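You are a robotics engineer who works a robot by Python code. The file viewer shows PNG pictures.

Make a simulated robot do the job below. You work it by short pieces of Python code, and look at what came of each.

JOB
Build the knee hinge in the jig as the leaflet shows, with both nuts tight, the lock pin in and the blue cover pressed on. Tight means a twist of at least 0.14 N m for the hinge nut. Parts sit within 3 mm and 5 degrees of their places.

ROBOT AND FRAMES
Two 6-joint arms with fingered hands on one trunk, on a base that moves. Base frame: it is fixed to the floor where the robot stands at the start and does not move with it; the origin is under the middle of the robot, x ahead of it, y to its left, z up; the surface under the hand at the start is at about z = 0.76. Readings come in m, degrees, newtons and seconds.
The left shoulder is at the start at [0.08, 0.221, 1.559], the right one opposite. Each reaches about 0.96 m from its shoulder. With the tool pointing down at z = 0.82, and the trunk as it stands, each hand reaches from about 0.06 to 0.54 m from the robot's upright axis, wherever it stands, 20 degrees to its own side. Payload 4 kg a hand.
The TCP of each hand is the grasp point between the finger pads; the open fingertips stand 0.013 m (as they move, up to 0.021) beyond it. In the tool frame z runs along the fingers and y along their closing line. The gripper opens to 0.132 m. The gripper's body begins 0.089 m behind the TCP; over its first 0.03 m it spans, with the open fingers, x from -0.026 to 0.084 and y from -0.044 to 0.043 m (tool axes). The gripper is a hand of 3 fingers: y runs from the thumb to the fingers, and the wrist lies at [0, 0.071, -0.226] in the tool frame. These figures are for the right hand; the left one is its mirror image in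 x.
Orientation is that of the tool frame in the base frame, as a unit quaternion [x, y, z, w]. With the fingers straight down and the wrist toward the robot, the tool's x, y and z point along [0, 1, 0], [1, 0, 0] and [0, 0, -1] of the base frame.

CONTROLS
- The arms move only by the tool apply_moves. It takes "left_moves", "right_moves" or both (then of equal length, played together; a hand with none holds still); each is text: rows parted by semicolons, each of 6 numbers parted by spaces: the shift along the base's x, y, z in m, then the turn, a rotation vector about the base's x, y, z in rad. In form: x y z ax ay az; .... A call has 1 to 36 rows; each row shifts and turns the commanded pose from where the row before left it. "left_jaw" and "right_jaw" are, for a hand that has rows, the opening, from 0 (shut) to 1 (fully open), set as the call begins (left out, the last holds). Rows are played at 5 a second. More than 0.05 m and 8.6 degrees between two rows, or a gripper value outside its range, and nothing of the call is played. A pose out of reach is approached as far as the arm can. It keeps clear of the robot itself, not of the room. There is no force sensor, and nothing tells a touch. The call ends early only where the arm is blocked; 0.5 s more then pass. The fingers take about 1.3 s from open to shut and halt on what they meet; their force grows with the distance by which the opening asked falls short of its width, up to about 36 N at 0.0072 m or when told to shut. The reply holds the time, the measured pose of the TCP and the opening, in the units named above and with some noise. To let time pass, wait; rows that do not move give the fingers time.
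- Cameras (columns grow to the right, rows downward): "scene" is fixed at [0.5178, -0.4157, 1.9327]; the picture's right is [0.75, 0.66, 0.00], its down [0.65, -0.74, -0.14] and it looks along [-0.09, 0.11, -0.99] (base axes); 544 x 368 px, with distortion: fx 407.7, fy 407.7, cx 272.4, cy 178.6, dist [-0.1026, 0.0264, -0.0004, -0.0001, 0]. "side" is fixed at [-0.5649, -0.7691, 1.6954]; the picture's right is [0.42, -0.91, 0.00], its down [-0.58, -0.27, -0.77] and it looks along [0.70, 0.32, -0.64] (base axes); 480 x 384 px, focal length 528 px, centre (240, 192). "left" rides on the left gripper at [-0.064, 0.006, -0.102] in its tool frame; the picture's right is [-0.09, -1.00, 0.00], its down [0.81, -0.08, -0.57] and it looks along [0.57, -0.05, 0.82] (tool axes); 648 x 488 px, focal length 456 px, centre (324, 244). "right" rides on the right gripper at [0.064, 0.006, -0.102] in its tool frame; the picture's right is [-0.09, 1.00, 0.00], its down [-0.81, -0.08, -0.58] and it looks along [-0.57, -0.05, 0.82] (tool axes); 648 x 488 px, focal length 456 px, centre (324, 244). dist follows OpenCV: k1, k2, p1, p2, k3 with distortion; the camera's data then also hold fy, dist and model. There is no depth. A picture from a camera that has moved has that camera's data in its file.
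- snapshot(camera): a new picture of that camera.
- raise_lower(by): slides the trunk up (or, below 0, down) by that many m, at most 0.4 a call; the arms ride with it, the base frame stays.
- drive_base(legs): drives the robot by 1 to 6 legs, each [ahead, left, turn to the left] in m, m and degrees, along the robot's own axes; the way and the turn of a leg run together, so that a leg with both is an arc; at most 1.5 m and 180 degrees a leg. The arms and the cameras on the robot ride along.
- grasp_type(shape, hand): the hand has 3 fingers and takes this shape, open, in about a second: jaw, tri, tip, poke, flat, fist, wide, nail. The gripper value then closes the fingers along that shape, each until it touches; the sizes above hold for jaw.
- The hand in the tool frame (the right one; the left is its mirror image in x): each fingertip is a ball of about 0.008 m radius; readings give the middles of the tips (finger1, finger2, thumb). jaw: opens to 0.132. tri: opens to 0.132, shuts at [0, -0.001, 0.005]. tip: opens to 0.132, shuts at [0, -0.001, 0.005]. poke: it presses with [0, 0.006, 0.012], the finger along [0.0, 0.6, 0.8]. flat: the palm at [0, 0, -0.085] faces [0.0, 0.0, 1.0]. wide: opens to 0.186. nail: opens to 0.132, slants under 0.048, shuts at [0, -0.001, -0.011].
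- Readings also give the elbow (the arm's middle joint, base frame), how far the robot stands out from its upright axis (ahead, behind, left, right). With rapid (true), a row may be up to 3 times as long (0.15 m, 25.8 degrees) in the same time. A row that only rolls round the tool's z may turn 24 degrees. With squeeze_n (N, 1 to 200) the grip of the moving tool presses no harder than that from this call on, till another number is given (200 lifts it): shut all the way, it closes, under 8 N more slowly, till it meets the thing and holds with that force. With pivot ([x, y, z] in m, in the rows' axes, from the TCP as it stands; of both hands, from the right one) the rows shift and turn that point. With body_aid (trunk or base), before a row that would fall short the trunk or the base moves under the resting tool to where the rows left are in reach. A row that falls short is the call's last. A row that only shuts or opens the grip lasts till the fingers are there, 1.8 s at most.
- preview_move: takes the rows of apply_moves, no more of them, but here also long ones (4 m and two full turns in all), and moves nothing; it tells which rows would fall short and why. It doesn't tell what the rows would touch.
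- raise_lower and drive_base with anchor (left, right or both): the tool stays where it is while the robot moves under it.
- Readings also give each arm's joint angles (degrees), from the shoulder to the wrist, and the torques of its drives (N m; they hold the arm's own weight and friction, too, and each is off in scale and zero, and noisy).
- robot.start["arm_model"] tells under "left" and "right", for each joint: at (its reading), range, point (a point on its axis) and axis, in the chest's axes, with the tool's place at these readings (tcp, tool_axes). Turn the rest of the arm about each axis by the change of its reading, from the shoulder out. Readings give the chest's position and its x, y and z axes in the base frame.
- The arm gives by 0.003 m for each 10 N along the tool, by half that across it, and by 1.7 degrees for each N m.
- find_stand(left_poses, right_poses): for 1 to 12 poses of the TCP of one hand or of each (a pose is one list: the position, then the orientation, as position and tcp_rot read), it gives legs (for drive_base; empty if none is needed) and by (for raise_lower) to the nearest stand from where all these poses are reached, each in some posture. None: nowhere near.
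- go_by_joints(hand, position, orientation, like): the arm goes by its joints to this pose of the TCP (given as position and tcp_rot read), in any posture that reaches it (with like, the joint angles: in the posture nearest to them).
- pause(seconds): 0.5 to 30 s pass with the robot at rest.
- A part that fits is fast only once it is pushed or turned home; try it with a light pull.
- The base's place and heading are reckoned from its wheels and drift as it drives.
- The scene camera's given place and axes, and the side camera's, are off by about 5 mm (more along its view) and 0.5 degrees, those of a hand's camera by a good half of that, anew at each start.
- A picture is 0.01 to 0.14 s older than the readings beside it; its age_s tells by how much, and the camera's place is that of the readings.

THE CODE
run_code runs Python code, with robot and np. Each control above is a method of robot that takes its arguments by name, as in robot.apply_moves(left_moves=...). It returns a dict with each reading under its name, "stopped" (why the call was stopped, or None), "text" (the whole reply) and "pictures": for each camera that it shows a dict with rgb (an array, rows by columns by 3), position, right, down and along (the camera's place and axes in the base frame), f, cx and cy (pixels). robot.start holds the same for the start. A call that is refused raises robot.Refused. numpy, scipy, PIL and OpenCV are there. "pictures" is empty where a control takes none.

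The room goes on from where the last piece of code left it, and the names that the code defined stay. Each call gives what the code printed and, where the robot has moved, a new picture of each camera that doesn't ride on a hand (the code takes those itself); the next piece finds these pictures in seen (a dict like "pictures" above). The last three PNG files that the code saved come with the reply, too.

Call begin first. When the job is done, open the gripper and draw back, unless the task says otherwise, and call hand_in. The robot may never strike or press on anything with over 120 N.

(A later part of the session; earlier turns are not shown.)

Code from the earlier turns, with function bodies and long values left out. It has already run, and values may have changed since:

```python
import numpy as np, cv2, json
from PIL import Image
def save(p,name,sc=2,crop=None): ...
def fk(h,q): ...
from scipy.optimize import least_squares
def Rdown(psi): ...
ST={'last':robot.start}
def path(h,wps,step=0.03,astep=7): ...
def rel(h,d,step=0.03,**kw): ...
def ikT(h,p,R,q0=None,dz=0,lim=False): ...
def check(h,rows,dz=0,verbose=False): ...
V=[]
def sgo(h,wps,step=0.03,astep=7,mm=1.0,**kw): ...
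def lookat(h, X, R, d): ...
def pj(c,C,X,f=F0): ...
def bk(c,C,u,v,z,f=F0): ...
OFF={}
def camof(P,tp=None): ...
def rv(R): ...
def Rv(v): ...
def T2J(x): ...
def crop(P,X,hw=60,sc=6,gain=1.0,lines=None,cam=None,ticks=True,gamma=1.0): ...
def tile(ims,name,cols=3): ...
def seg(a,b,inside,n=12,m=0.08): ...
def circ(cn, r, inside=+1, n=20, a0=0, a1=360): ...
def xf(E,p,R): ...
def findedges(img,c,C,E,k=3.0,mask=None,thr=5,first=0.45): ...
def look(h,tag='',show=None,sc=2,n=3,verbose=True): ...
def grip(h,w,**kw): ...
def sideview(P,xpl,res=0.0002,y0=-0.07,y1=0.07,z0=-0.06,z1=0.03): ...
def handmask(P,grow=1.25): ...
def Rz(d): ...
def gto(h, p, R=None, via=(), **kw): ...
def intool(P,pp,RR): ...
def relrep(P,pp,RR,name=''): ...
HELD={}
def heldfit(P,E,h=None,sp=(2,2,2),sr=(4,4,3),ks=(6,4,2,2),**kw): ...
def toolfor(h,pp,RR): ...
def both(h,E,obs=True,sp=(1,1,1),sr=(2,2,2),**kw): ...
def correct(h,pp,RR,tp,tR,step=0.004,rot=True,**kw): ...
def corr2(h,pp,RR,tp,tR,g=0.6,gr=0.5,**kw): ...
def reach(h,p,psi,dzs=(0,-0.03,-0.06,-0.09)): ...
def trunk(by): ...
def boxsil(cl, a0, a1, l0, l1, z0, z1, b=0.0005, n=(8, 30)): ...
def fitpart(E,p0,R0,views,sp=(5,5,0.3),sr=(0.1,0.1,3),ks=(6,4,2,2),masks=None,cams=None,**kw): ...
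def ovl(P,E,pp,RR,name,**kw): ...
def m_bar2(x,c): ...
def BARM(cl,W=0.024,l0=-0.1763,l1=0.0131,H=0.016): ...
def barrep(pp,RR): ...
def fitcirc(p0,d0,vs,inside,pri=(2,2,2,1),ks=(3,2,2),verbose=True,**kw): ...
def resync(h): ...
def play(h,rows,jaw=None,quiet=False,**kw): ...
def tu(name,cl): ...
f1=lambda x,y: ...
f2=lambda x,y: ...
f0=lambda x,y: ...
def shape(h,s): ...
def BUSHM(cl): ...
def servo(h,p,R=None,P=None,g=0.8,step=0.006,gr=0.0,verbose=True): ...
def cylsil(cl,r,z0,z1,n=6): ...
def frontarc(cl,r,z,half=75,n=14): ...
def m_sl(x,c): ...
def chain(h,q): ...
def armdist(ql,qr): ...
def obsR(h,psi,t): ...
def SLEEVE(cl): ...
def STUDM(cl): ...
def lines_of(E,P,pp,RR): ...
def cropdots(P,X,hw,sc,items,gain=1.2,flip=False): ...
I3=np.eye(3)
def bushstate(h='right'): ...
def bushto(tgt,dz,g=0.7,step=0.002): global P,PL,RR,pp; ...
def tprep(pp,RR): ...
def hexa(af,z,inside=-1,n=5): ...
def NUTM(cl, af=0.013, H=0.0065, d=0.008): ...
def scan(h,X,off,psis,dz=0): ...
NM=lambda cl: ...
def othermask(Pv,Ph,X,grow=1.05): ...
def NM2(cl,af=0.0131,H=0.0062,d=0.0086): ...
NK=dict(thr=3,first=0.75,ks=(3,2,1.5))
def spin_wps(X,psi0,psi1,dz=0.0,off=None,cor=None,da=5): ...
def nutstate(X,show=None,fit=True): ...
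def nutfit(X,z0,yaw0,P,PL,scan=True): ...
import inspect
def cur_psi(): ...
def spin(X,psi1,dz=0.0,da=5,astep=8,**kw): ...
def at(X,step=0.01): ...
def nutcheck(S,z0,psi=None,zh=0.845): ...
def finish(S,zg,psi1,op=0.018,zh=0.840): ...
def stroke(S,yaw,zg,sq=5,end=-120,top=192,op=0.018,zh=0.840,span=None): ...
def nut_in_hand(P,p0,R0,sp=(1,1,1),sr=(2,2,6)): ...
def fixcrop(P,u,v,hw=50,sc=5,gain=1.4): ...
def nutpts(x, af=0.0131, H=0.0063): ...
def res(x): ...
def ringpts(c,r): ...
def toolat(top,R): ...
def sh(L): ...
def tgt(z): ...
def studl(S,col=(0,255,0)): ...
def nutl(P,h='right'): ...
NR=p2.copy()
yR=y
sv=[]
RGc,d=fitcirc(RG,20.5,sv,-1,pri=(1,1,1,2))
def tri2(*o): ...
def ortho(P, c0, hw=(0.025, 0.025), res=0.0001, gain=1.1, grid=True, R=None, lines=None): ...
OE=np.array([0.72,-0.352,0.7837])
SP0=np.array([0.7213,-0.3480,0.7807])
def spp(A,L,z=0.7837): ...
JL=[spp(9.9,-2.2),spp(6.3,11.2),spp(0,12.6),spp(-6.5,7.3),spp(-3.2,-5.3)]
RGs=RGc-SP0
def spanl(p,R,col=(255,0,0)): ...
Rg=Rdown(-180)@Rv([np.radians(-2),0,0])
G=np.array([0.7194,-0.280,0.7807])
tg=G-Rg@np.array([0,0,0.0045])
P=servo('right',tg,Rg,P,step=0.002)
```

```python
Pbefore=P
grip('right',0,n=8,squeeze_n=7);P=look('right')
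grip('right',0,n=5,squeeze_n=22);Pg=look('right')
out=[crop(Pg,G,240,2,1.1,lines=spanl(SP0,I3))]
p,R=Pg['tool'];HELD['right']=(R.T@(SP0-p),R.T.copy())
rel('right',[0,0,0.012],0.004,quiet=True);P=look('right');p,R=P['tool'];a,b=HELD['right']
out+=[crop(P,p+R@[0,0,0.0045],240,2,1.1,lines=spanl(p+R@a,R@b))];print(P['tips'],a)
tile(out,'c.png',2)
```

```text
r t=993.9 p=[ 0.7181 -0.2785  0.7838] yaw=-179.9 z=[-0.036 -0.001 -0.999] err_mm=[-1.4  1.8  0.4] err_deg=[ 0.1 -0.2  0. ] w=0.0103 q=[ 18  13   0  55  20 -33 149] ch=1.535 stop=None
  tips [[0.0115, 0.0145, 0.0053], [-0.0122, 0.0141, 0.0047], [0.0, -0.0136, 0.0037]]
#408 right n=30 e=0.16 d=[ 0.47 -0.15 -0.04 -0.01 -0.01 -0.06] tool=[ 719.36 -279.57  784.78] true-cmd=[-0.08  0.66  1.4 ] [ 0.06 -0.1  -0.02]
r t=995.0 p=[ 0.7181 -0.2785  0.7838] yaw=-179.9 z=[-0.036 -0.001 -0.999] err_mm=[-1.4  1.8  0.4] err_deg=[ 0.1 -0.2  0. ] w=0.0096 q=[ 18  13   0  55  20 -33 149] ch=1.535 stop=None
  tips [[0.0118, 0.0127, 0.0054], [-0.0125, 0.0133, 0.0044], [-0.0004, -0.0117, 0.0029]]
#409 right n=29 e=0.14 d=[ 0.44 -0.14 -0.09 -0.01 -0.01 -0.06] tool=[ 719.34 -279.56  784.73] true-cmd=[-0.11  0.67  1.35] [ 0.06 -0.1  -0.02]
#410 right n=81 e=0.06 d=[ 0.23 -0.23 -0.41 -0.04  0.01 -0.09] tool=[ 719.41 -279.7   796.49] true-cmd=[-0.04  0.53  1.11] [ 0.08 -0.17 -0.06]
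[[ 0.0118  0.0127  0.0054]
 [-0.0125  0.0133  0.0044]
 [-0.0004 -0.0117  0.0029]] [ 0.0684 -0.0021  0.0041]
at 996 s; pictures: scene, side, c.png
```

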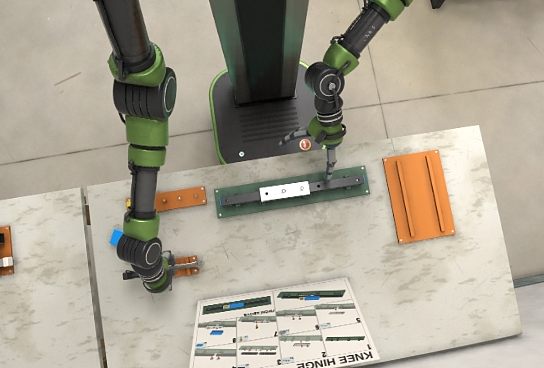

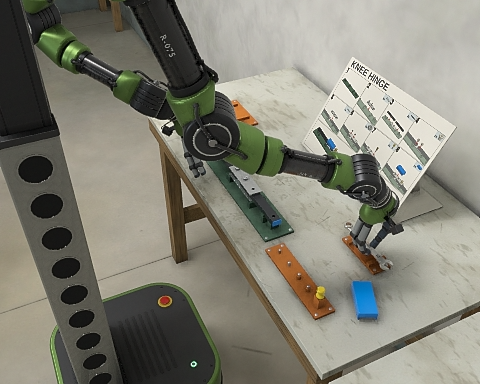

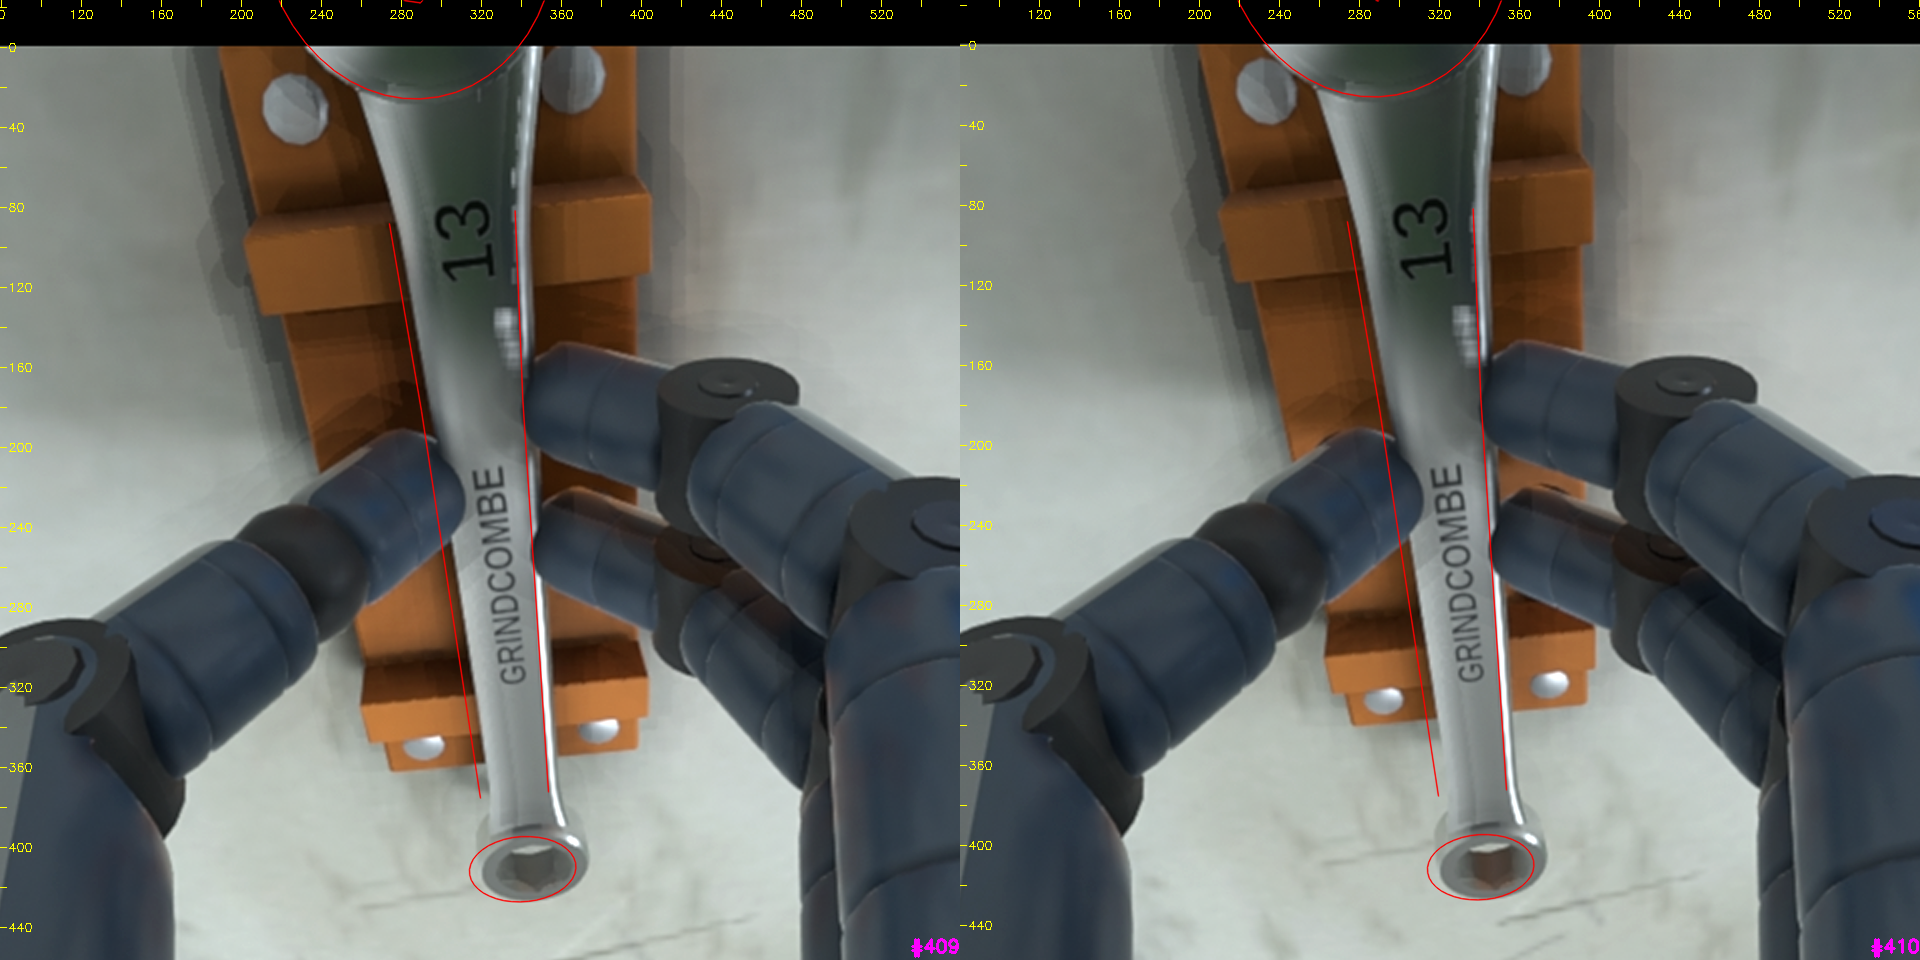

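```python
rel('right',[0,0,0.04],0.01,quiet=True)
gto('right',[0.65,-0.12,0.845],Rdown(-120),via=[([0.70,-0.24,0.845],Rdown(-155))],step=0.02,astep=5)
rel('left',[0,0,-0.01],quiet=True)
trunk(0.035)
rel('left',[0,0,-0.03],quiet=True)
w=[(np.array([0.62,-0.06,0.845])-OFF['right'],Rdown(-90)),(np.array([0.615,0.0,0.845])-OFF['right'],Rdown(0)),(np.array([0.635,0.055,0.845])-OFF['right'],Rdown(82))]
check('right',path('right',w,0.02,5))
```

```text
r t=1000.5 p=[ 0.6496 -0.1182  0.845 ] yaw=-120.2 z=[ 0.  0. -1.] err_mm=[-0.4  2.2  2. ] err_deg=[-0.   0.  -0.2] w=0.0103 q=[  5  -1   0  83  39 -67 104] ch=1.534 stop=None
trunk 1.5343 1.5677 None
l t=1002.9 p=[0.4839 0.1327 0.8895] yaw=-138.2 z=[ 0.379 -0.425 -0.822] err_mm=[-0.7 -2.1  2.8] err_deg=[ 0.2  0.2 -0.2] w=0.1318 q=[-50 -31   0 101 -56 -52 -46] ch=1.568 stop=None
r t=1002.9 p=[ 0.6498 -0.1195  0.8796] yaw=-120.2 z=[-0.     0.002 -1.   ] err_mm=[-0.2  0.9  1.6] err_deg=[ 0.1  0.  -0.2] w=0.0103 q=[  5  -1   0  83  39 -68 104] ch=1.568 stop=None
right worst margin (np.float64(7.3), 'row', 25, 'of', 41, 'j', 5, array([ -21.,   20.,    0.,   48.,    8., -108.,   11.])) end [-35.  23.   0.  43. -28. -95. -43.]
at 1004 s; pictures: scene, side
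```

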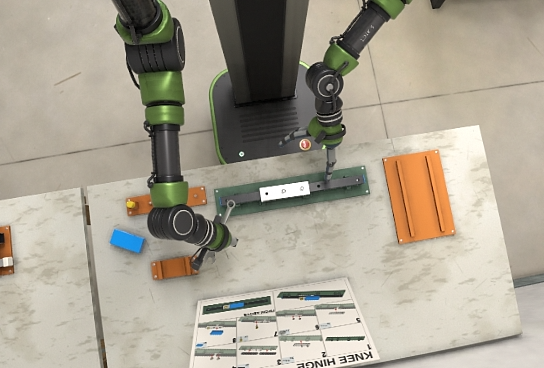

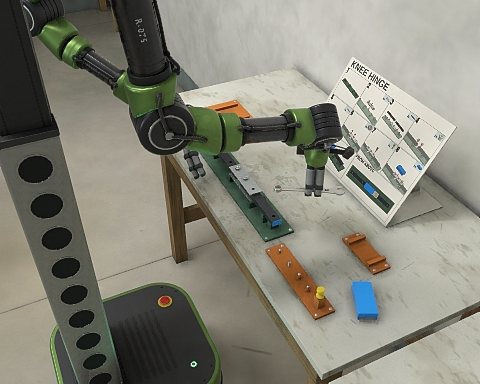

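```python
sgo('right',w,step=0.02,astep=5)
P=look('right');PL=look('left');p,R=P['tool'];a,b=HELD['right']
Image.fromarray(crop(PL,p+R@a,120,4,1.2,lines=spanl(p+R@a,R@b))[::-1,::-1]).save('c.png')
Image.fromarray(crop(P,p+R@[0,0,0.0045],240,2,1.1,lines=spanl(p+R@a,R@b))).save('d.png')
```

```text
r t=1012.9 p=[0.636  0.0547 0.8469] yaw=81.7 z=[-0.002  0.001 -1.   ] err_mm=[1.  0.1 3.9] err_deg=[ 0.1  0.1 -0.3] w=0.0101 q=[-35  22   0  46 -28 -97 -43] ch=1.569 stop=None
#411 right n=273 e=0.08 d=[ 0.13  0.26  0.55 -0.06 -0.02 -0.02] tool=[635.09  54.77 846.16] true-cmd=[0.09 0.17 3.16] [ 0.04  0.15 -0.2 ]
#412 left n=59 e=0.09 d=[-0.77 -0.58  0.24 -0.05  0.02 -0.01] tool=[485.18 133.7  859.08] true-cmd=[ 0.53 -1.1   2.35] [ 0.01  0.17 -0.09]
at 1013 s; pictures: scene, side, c.png, d.png
```

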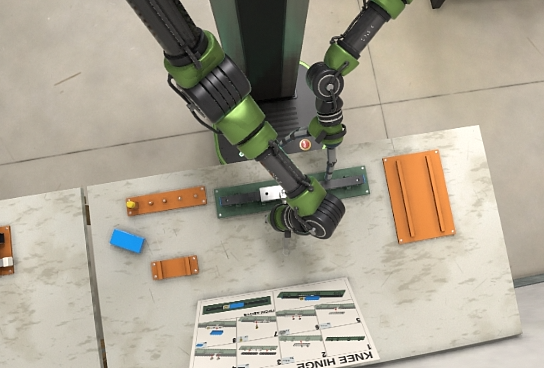

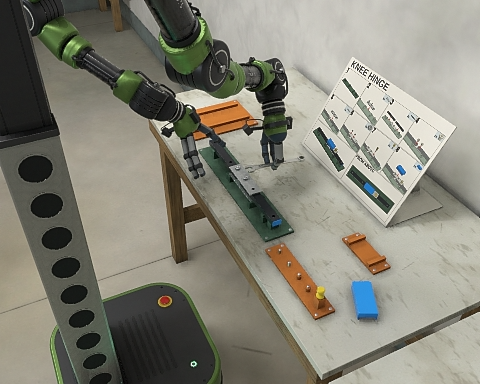

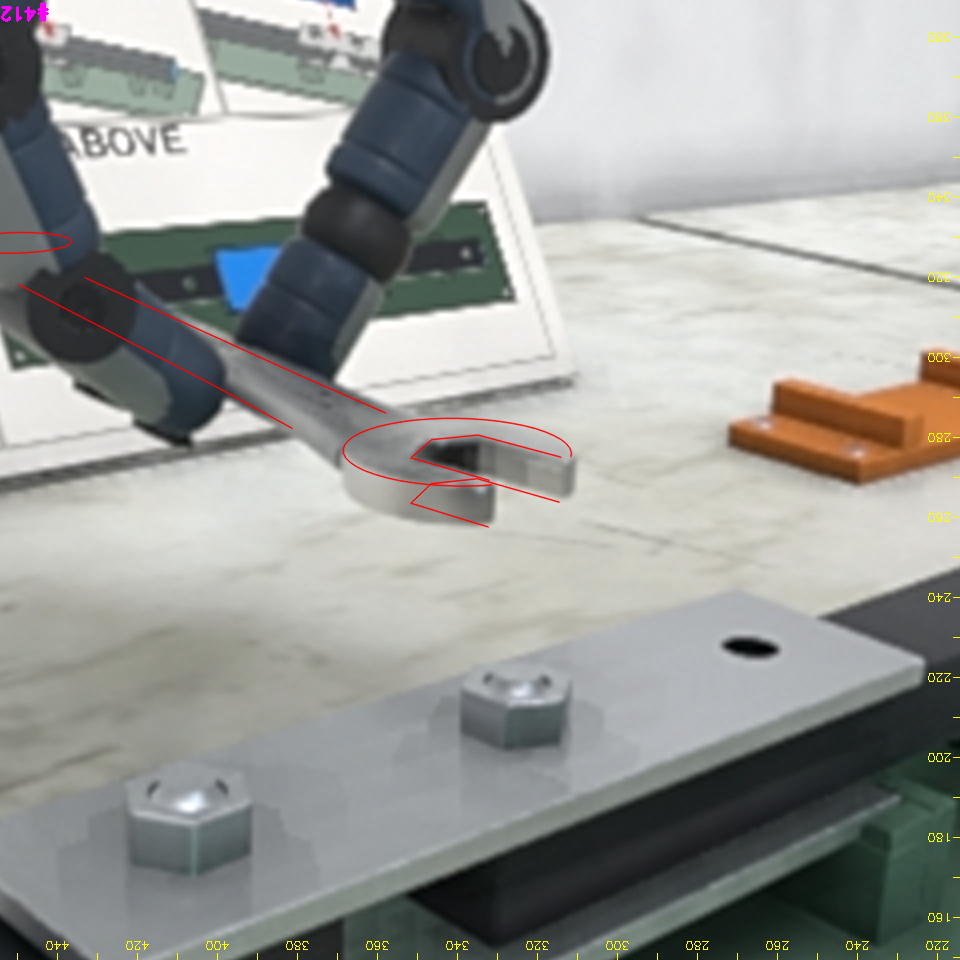

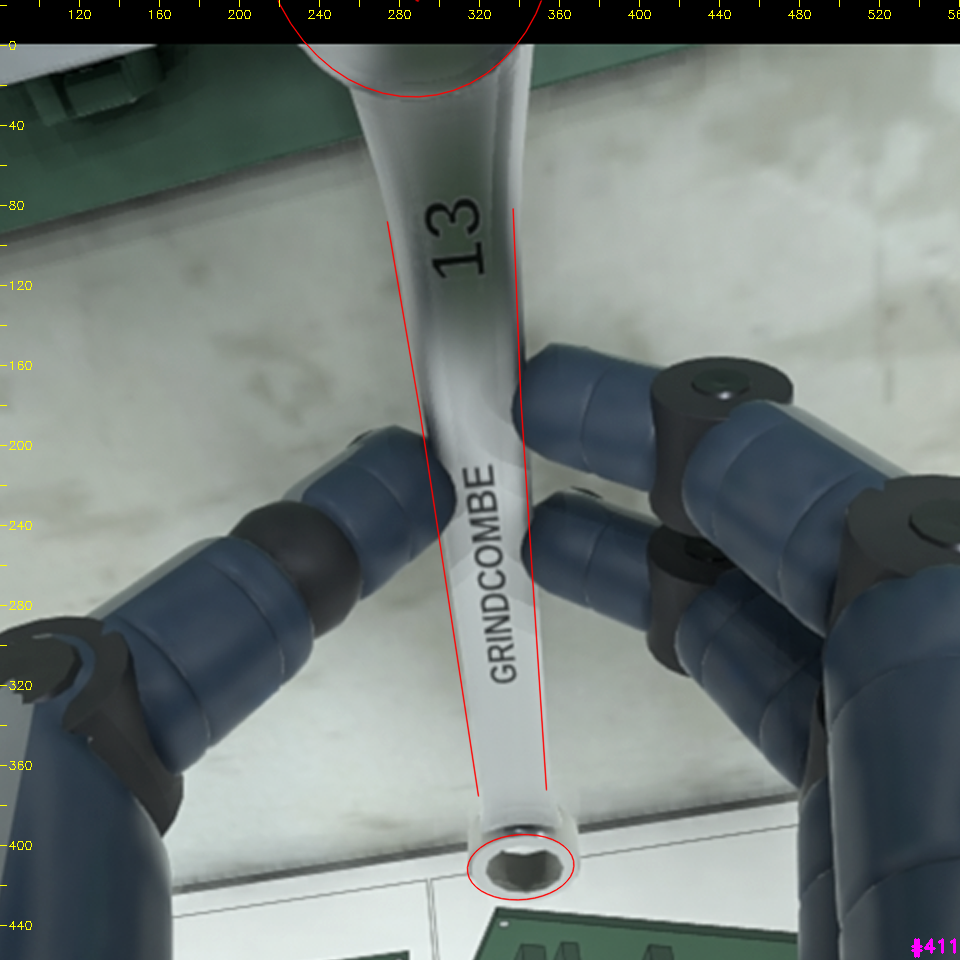

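```python
PLlow=PL;Plow=P
pL,RL=lookat('left',NR,obsR('left',-132,18),0.23);print(pL)
qL,e=ikT('left',pL,RL);print(qL.round(0),e,armdist(qL,ST['last']['right_joint angles']))
for psi in (142,82,45):
    R_=Rdown(psi);qR,e=ikT('right',NR-R_@[0.068,0,0.004],R_);print(psi,qR.round(0),e<1e-3,armdist(qL,qR).round(3))
print(NK)
```

```text
[0.4863 0.1194 0.8792]
[-52. -21.   0.  98. -44. -74. -62.] 7.668747790841137e-06 0.14896901628192366
142 [-46.  14.   0.  53. -43. -69. -79.] True 0.077
82 [-35.  25.   0.  36. -28. -91. -40.] True 0.147
45 [ -28.   21.    0.   42.  -11. -102.  -16.] True 0.177
{'thr': 3, 'first': 0.75, 'ks': (3, 2, 1.5)}
at 1013 s; pictures: none, as the robot has not moved
```

```python
gto('left',pL,RL,quiet=True)
def hp(im):
    g=np.log(im.astype(np.float32).mean(2)+10);return cv2.GaussianBlur(g,(0,0),0.7)-cv2.medianBlur(((g-2)*60).clip(0,255).astype(np.uint8),11).astype(np.float32)/60
T0=Pbefore;H0=hp(T0['rgb']);c0_,C0_=camof(T0);TXT=[]
for (u,v,hu,hv) in ((306,97,15,22),(321,232,10,22),(328,298,8,20)):
    uu,vv=np.meshgrid(np.arange(u-hu,u+hu+1),np.arange(v-hv,v+hv+1));W=np.array([bk(c0_,C0_,a_,b_,0.7831) for a_,b_ in zip(uu.ravel(),vv.ravel())])-SP0
    tv=H0[vv,uu].ravel();TXT.append((W,np.minimum(tv-np.median(tv),0),bk(c0_,C0_,u,v,0.7831)-SP0))
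def txtmatch(P,pp,RR,rng=8):
    H=hp(P['rgb']);c,C=camof(P);o=[]
    for W,tv,cen in TXT:
        uv=pj(c,C,pp+W@RR.T).astype(np.float32);t_=tv-tv.mean()
        def sc(d):
            g=cv2.remap(H,uv[None,:,0]+np.float32(d[0]),uv[None,:,1]+np.float32(d[1]),cv2.INTER_CUBIC)[0];g=np.minimum(g-np.median(g),0);g=g-g.mean();return g@t_/np.linalg.norm(g)/np.linalg.norm(t_)
        d=np.zeros(2)
        for st,n in ((1,rng),(0.25,3),(0.06,3)):
            cand=[d+st*np.array([i,j]) for i in range(-n,n+1) for j in range(-min(n,4),min(n,4)+1)];s_=[sc(x) for x in cand];d=cand[int(np.argmax(s_))]
        o.append((cen,pj(c,C,pp+RR@cen)[0]+d,max(s_)))
    return o
def E_jaw(cl):
    E=[]
    for A_,B_ in ((JL[0],JL[1]),(JL[3],JL[4])):
        t_=(B_-A_)/np.linalg.norm(B_-A_);n_=np.cross([0,0,1.],t_);n_*=np.sign(n_@A_)   # into the metal
        E.append(seg(A_,B_,n_,7,0.12))
        if (cl-A_)@n_<0: E.append(seg(A_-[0,0,0.006],B_-[0,0,0.006],[0,0,1.],7,0.12))
    hc=spp(0.3,7.0);an=np.radians(np.linspace(-30,240,36))
    for a_ in an:
        r_=np.array([np.cos(a_),np.sin(a_),0]);t_=np.array([-r_[1],r_[0],0]);X_=hc+0.0146*r_
        if 50<np.degrees(a_)<130: continue
        if (cl-X_)@r_>0: E.append(np.r_[X_-[0,0,0.0058],t_,0,0,1.][None])
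        else: E.append(np.r_[X_-[0,0,0.0002],t_,-r_][None])
    return np.vstack(E)
E_ring=circ(RGs,0.0102,-1,32)[np.r_[0:32]]
def spanfit(P,PLs=(),sp=(1,1,1),sr=(3,1,1),verbose=True,upd=True,others=()):
    p,R=P['tool'];a,b=HELD['right'];pp,RR=p+R@a,R@b
    def pose(x): return pp+R@x[:3]/1e3,R@Rv(np.radians(x[3:]))@b
    x=np.zeros(6)
    for it,k in enumerate((4,2.5,1.5)):
        p1,R1=pose(x);tm=txtmatch(P,p1,R1,rng=10 if it==0 else 2);M=[]
        c,C=camof(P);M.append((c,C,E_ring,p*0,I3,None)+findedges(P['rgb'],c,C,xf(E_ring,p1,R1),k,None,3,0.6))
        for Q,Pr in PLs:   # Q: left view, Pr: right view at the same time
            pr,Rr=Pr['tool'];D=Rr@R.T;d=pr-D@p;c,C=camof(Q);p2_,R2_=d+D@p1,D@R1
            E=E_jaw(R2_.T@(c-p2_));M.append((c,C,E,d,D,None)+findedges(Q['rgb'],c,C,xf(E,p2_,R2_),k,handmask(Q,1.1),3,0.6))
        def res(x):
            p1,R1=pose(x);c,C=camof(P);r=[(pj(c,C,p1+R1@cen)[0]-uv)/0.15 for cen,uv,s_ in tm if s_>0.5]
            for c,C,E,d,D,_,ok,q,n in M:
                e=((pj(c,C,d+(p1+E[:,:3]@R1.T)@D.T)-q)*n).sum(1)[ok]/0.4;r.append(np.sign(e)*np.sqrt(np.log1p(e*e)))
            return np.r_[np.concatenate(r),x/np.r_[sp,sr]]
        if it==0: M=[]
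        s=least_squares(res,x,method='lm');x=s.x
    p1,R1=pose(x)
    if upd: HELD['right']=(R.T@(p1-p),R.T@R1)
    if verbose: print('  span dx',x.round(2),'sd',np.sqrt(np.diag(np.linalg.inv(s.jac.T@s.jac))).round(2),'ncc',[round(float(t[2]),2) for t in tm],'up',R1[:,2].round(3))
    return p1,R1
P=look('right');PL=look('left')
p1,R1=spanfit(P,[(PL,P),(PLlow,Plow)]);print(HELD['right'][0])
def showspan(P,PL,p1,R1,X=None,hw=60,sc=8,extra=()):
    X=p1 if X is None else X
    return np.ascontiguousarray(crop(PL,X,hw,sc,1.2,lines=spanl(p1,R1)[:3]+list(extra),ticks=False)[::-1,::-1])
tile([showspan(P,PL,p1,R1),showspan(Plow,PLlow,Plow['tool'][0]+Plow['tool'][1]@HELD['right'][0],Plow['tool'][1]@HELD['right'][1])],'c.png',2)
save(PL,'l.png',1.5)
```

```text
#413 right n=270 e=0.08 d=[-0.35 -0.04  0.23 -0.03 -0.   -0.01] tool=[634.35  54.86 845.71] true-cmd=[-0.65  0.26  2.71] [ 0.07  0.13 -0.26]
#414 left n=288 e=0.05 d=[-0.64 -0.99  0.41 -0.12 -0.01 -0.01] tool=[484.91 118.27 879.69] true-cmd=[ 0.57 -1.47  2.47] [-0.03  0.34 -0.09]
  span dx [ 0.28 -0.06 -0.14 -1.9  -0.14 -0.38] sd [0.04 0.04 0.06 0.25 0.03 0.03] ncc [0.99, 0.97, 0.96] up [-0.002  0.003  1.   ]
[ 0.0687 -0.0022  0.0039]
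at 1014 s; pictures: scene, side, c.png, l.png
```

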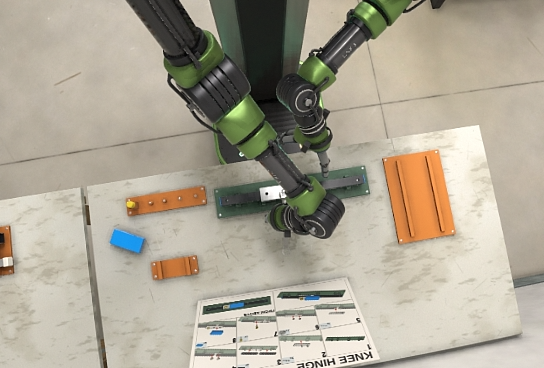

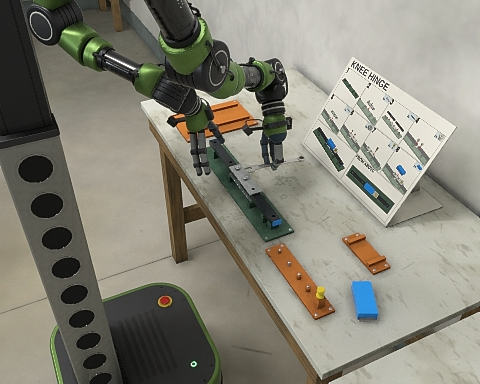

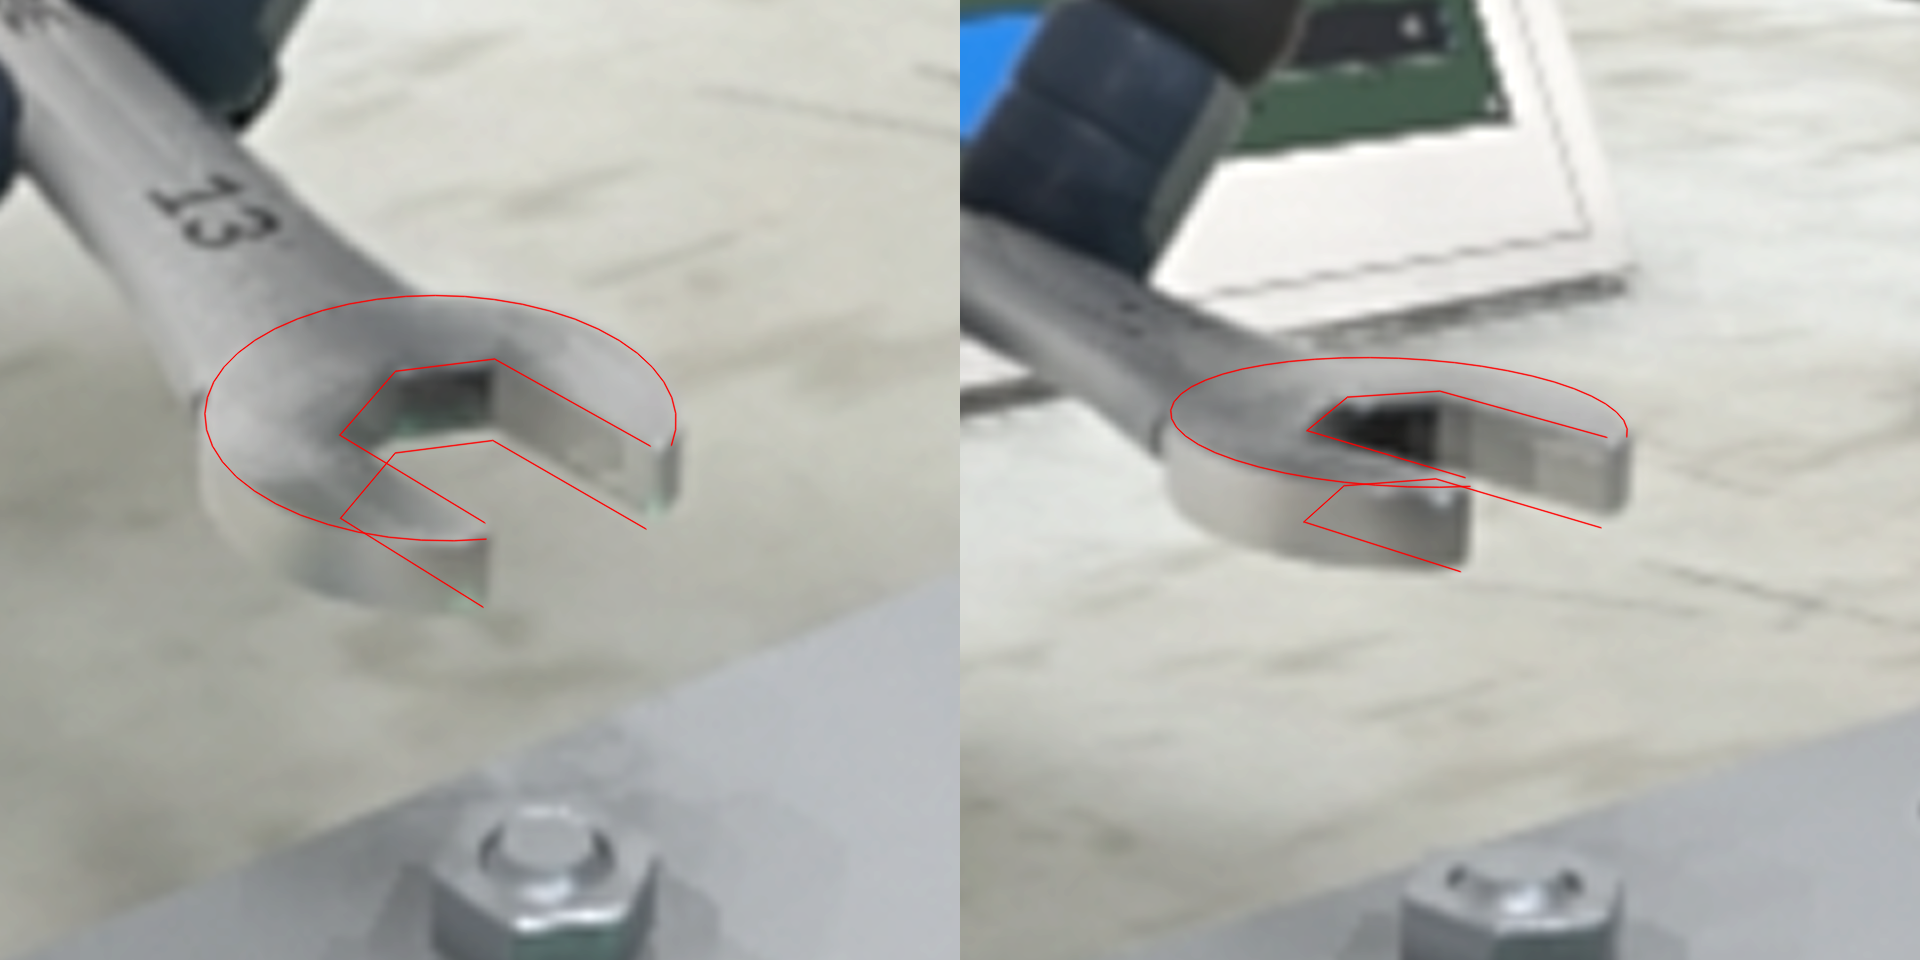

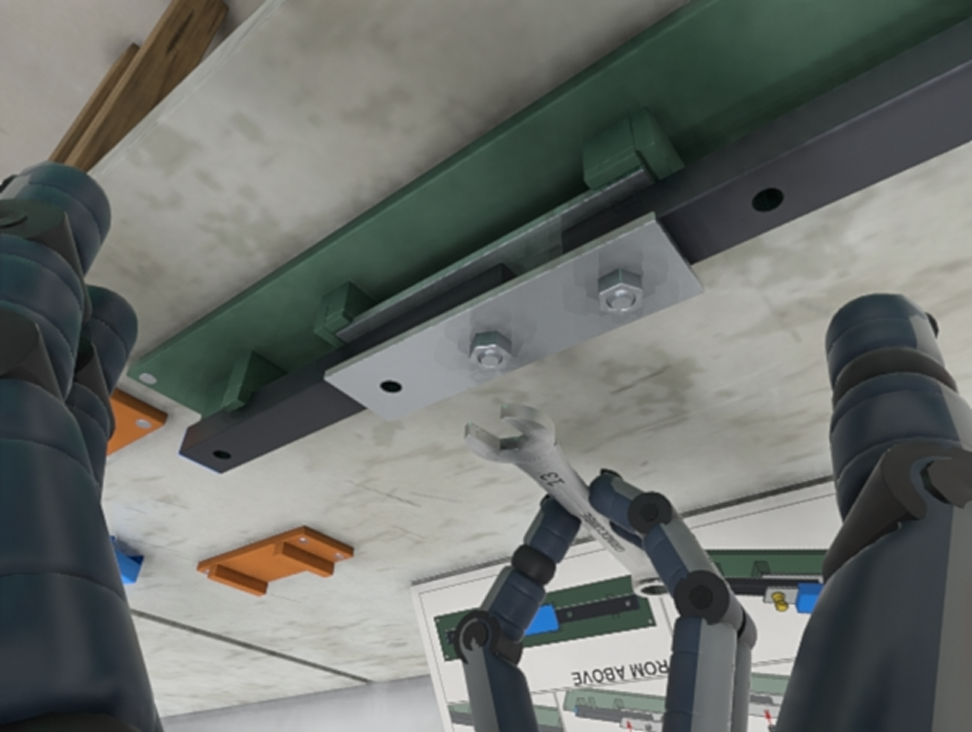

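```python
def nutL(PLs,X,yaw,verbose=True):
    p2,R2=fitpart(NM2,X,Rz(yaw),PLs,sp=(.3,.3,.15),sr=(.2,.2,5),masks=[handmask(Q,1.05) for Q in PLs],verbose=False,**NK)
    y=np.degrees(np.arctan2(R2[1,0],R2[0,0]))
    if verbose: print('nut',(T2J(p2)*1e3).round(2),'yaw',round(y,1))
    return p2,y
NR2,y2=nutL([PL,PLlow,V[398],V[397]],NR,yR);nutL([PL],NR,yR)
DJ=np.array([np.sin(np.radians(15)),-np.cos(np.radians(15)),0]);ZJ=0.8142
def spantool(N,th,back,z=ZJ,side=0):
    RR=Rz(th);pp=np.r_[N[:2],z]-RR@DJ*back+RR@np.cross([0,0,1.],DJ)*side;a,b=HELD['right'];R=RR@b.T;return pp-R@a,R
def spanerr(P,N,th,**k):
    p1,R1=spanfit(P,sp=(.3,.7,.3),sr=(.5,.3,1),verbose=False);d=Rz(th)@DJ;n=np.cross([0,0,1.],d);e=p1-N
    th1=np.degrees(np.arctan2(R1[1,0],R1[0,0]))%360
    print('  jaw: along %.2f side %.2f z %.2f  th %.2f (want %.2f) up %s'%(e@d*1e3,e@n*1e3,p1[2]*1e3,th1,th%360,R1[:2,2].round(3)),'in hand',(HELD['right'][0]*1e3).round(2));return p1,R1,th1
th=y2-15+240;N=NR2.copy()
OFF['right']=np.array([-0.0003,0.0003,0.0025])
p_,R_=spantool(N,th,0.019,z=0.826);gto('right',p_,R_,step=0.01,quiet=True);P=look('right',verbose=False);spanerr(P,N,th)
p_,R_=spantool(N,th,0.018,z=0.816);P=servo('right',p_,R_,P,gr=1,step=0.004);spanerr(P,N,th)
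p_,R_=spantool(N,th,0.0135);P=servo('right',p_,R_,P,step=0.002,g=1);p1,R1,_=spanerr(P,N,th)
PL=look('left',verbose=False)
tile([showspan(P,PL,p1,R1,N,45,10)],'c.png',1)
def tq(n=6):
    T=[]
    for i in range(n): ST['last']=robot.pause(seconds=0.5);T.append(ST['last']['right_joint torques'])
    return np.array(T,float)
T=tq(8);print(T)
```

```text
nut [ -0.15 -25.33 817.53] yaw 36.5
nut [ -0.21 -25.28 817.56] yaw 36.0
  jaw: along -19.87 side 0.30 z 826.09  th 261.30 (want 261.45) up [0.    0.003] in hand [68.65 -2.11  4.15]
  servo err [-0.68  0.45  0.15] [-0.2  -0.04 -0.17] n 212 true-cmd [-0.55  0.44  2.87]
  jaw: along -17.45 side -0.66 z 815.92  th 261.32 (want 261.45) up [-0.002  0.005] in hand [68.61 -2.15  4.3 ]
  servo err [-0.32  0.09 -0.75] [-0.28 -0.08 -0.15] n 203 true-cmd [-0.87  0.53  2.13]
  jaw: along -13.46 side -0.37 z 813.49  th 261.55 (want 261.45) up [0.008 0.013] in hand [68.42 -2.    4.13]
[[-0.38 20.6   1.    5.83 -0.09 -0.5   0.04]
 [-0.89 20.18  0.97  6.03 -0.08 -0.48  0.  ]
 [-0.72 20.31  1.02  5.81 -0.08 -0.51  0.01]
 [-0.88 20.34  1.1   5.73 -0.08 -0.49 -0.01]
 [-0.68 20.22  0.78  5.7  -0.08 -0.49  0.01]
 [-0.44 20.44  0.77  5.92 -0.1  -0.54  0.01]
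 [-0.77 20.4   0.94  5.74 -0.09 -0.52  0.01]
 [-0.62 20.23  0.69  5.76 -0.08 -0.5  -0.01]]
at 1022 s; pictures: scene, side, c.png
```

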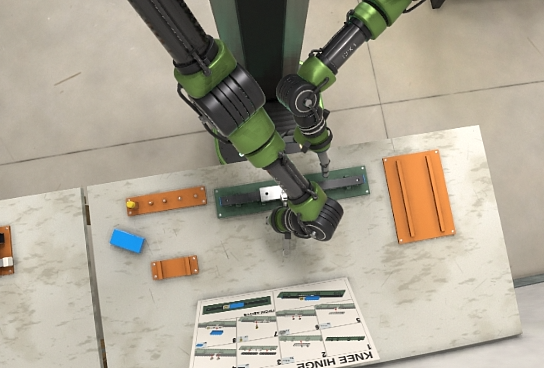

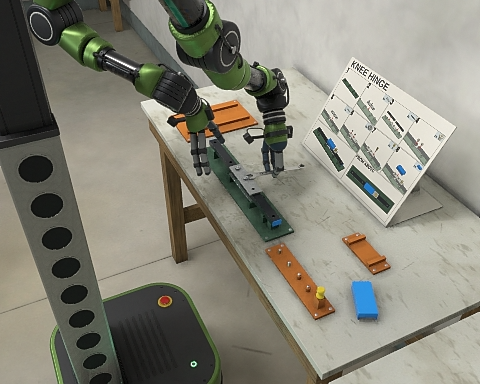

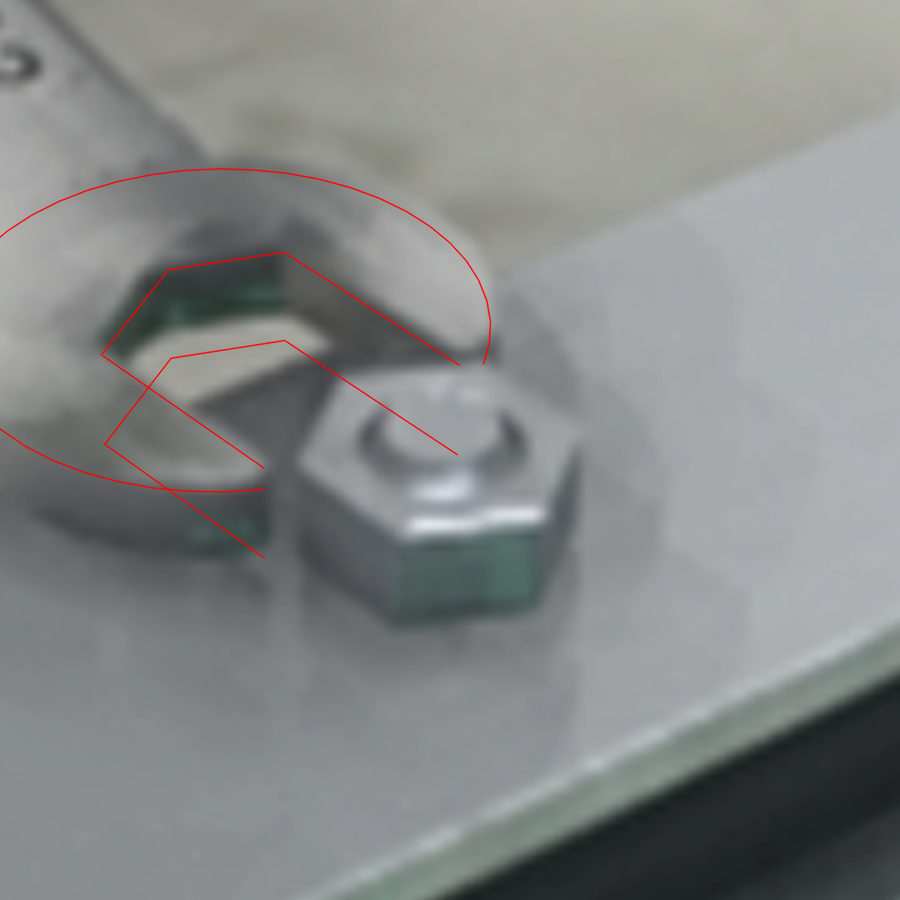

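```python
src=inspect.getsource(E_jaw).replace('0.006]','0.0053]').replace('0.0058]','0.0052]');exec(src)
p,R=Plow['tool'];HELD['right']=(np.array([0.0687,-0.0022,0.0039]),HELD['right'][1])
spanfit(V[413],[(V[414],V[413]),(PLlow,Plow)]);HS0=(HELD['right'][0].copy(),HELD['right'][1].copy())
def spanerr(P,N,th):
    HELD['right']=HS0
    p1,R1=spanfit(P,sp=(.5,1,.15),sr=(.4,.1,1.5),verbose=False);d=Rz(th)@DJ;n=np.cross([0,0,1.],d);e=p1-N
    th1=np.degrees(np.arctan2(R1[1,0],R1[0,0]))%360;rel_=np.degrees(rv(HELD['right'][1]@HS0[1].T))
    print('  jaw: along %.2f side %.2f z %.2f  th %.2f (want %.2f)'%(e@d*1e3,e@n*1e3,p1[2]*1e3,th1,th%360),'in hand d',((HELD['right'][0]-HS0[0])*1e3).round(2),rel_.round(2),'tq',ST['last']['right_joint torques'][4:]);return p1,R1,th1
out=[]
for bk_ in (0.0128,0.011,0.009):
    p_,R_=spantool(N,th,bk_);P=servo('right',p_,R_,P,step=0.001,g=0.8,verbose=False);p1,R1,_=spanerr(P,N,th)
    PL=look('left',verbose=False);out.append(showspan(P,PL,p1,R1,N,40,8))
tile(out,'c.png',3)
```

```text
span dx [-0.01  0.02  0.1  -0.33 -0.38  0.23] sd [0.04 0.04 0.04 0.17 0.02 0.03] ncc [0.99, 0.97, 0.96] up [-0.001  0.008  1.   ]
  jaw: along -13.46 side -0.53 z 814.52  th 261.48 (want 261.45) in hand d [-0.13  0.3   0.14] [ 0.48  0.16 -0.14] tq [-0.1, -0.58, -0.04]
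  jaw: along -11.05 side -0.31 z 814.40  th 261.48 (want 261.45) in hand d [-0.13  0.31  0.14] [ 0.51  0.16 -0.13] tq [-0.1, -0.58, -0.03]
  jaw: along -8.90 side -0.22 z 814.70  th 260.72 (want 261.45) in hand d [0.   1.16 0.12] [0.39 0.04 0.55] tq [-0.11, -0.65, -0.04]
at 1024 s; pictures: scene, side, c.png
```

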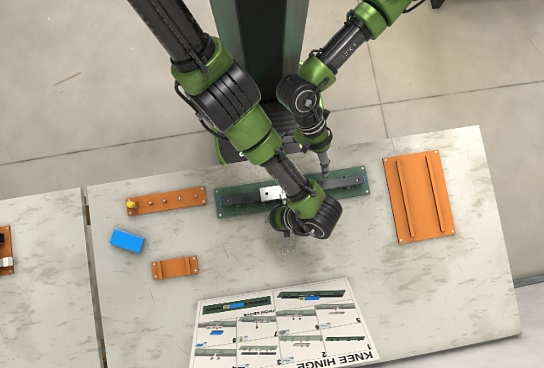

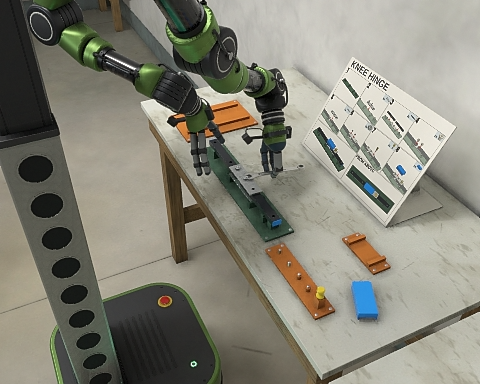

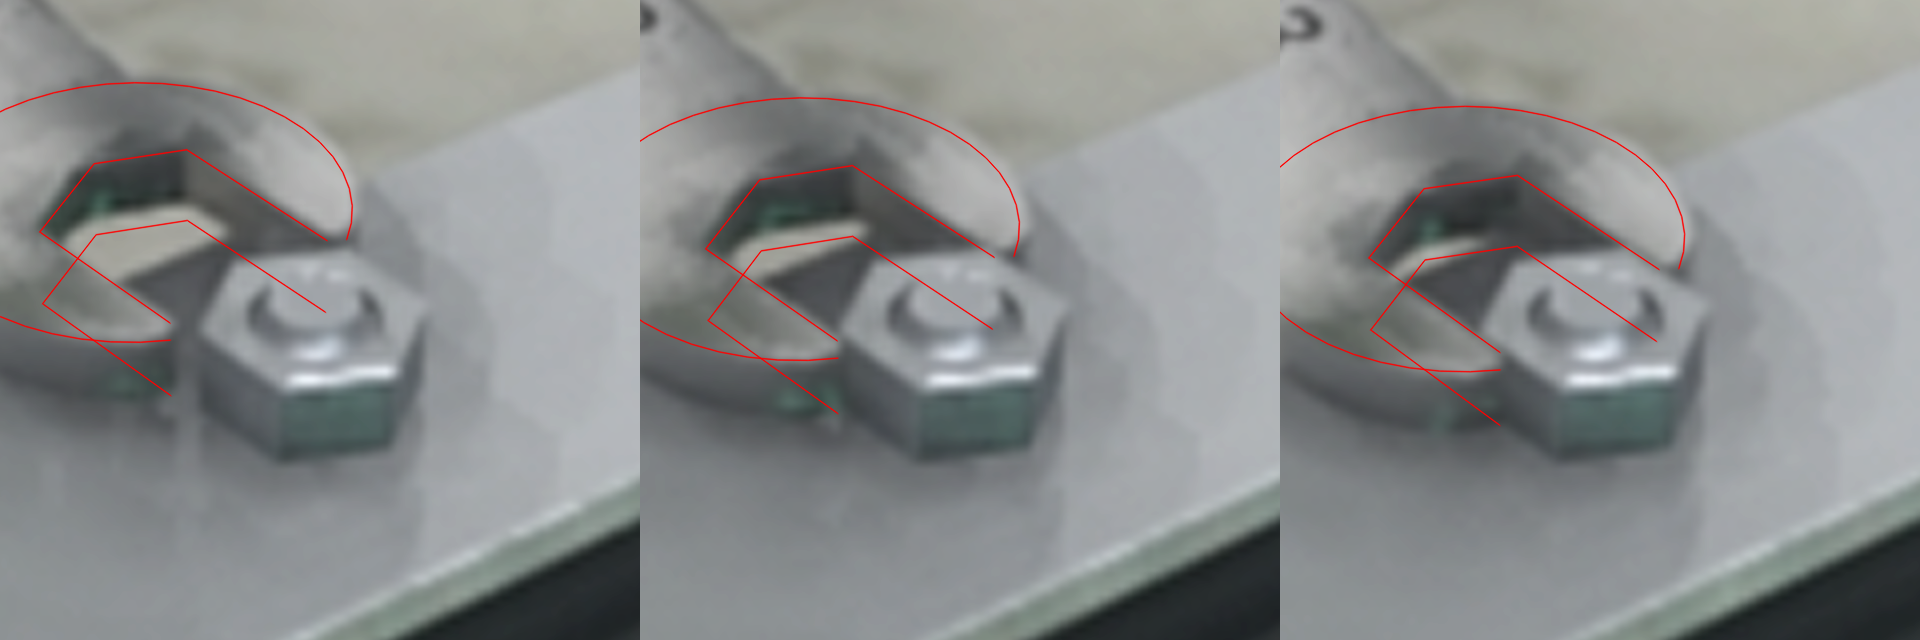

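```python
out=[]
for bk_ in (0.006,0.003,0.0):
    HELD['right']=(HS0[0]+[0,0.0003,0],HS0[1])
    p_,R_=spantool(N,th,bk_);P=servo('right',p_,R_,P,step=0.001,g=1,verbose=False);p1,R1,_=spanerr(P,N,th)
    PL=look('left',verbose=False);out.append(showspan(P,PL,p1,R1,N,40,8))
tile(out,'c.png',3)
T0q=tq(8);print(T0q.mean(0).round(3),T0q.std(0).round(3))
AM=robot.start['arm_model']['right'];print(AM)
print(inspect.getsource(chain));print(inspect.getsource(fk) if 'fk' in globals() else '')
```

```text
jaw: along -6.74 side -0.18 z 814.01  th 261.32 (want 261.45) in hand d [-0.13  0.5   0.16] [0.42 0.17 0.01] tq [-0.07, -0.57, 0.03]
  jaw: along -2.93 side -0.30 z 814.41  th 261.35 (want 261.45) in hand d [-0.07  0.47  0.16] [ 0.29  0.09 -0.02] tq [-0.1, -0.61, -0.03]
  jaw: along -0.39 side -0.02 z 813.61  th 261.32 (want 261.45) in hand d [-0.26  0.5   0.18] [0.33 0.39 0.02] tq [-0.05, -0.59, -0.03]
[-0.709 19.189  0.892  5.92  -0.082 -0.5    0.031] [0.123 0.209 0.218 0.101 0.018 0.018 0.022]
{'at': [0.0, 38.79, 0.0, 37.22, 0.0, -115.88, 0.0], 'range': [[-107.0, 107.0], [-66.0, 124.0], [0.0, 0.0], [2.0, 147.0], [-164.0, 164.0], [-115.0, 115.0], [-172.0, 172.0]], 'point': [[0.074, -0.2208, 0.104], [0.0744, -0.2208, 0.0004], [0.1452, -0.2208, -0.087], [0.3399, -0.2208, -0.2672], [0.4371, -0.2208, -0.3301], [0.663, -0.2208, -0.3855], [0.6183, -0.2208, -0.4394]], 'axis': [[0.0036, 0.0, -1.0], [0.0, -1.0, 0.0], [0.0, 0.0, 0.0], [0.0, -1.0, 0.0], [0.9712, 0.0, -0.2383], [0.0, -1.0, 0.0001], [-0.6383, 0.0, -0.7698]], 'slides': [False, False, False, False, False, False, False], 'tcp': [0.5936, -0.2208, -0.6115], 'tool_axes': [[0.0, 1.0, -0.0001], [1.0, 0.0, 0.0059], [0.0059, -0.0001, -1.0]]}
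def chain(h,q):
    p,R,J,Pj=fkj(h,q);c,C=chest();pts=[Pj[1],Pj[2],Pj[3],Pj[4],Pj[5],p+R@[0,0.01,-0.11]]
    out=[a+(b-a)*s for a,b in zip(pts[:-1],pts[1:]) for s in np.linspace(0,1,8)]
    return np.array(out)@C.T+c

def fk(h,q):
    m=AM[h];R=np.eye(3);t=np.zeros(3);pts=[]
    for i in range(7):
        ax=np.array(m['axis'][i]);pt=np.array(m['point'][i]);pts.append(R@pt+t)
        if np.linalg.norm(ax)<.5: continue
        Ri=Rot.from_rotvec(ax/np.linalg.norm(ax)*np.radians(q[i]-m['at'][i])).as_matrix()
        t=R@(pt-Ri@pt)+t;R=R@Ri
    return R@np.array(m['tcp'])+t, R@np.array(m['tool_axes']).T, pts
at 1031 s; pictures: scene, side, c.png
```

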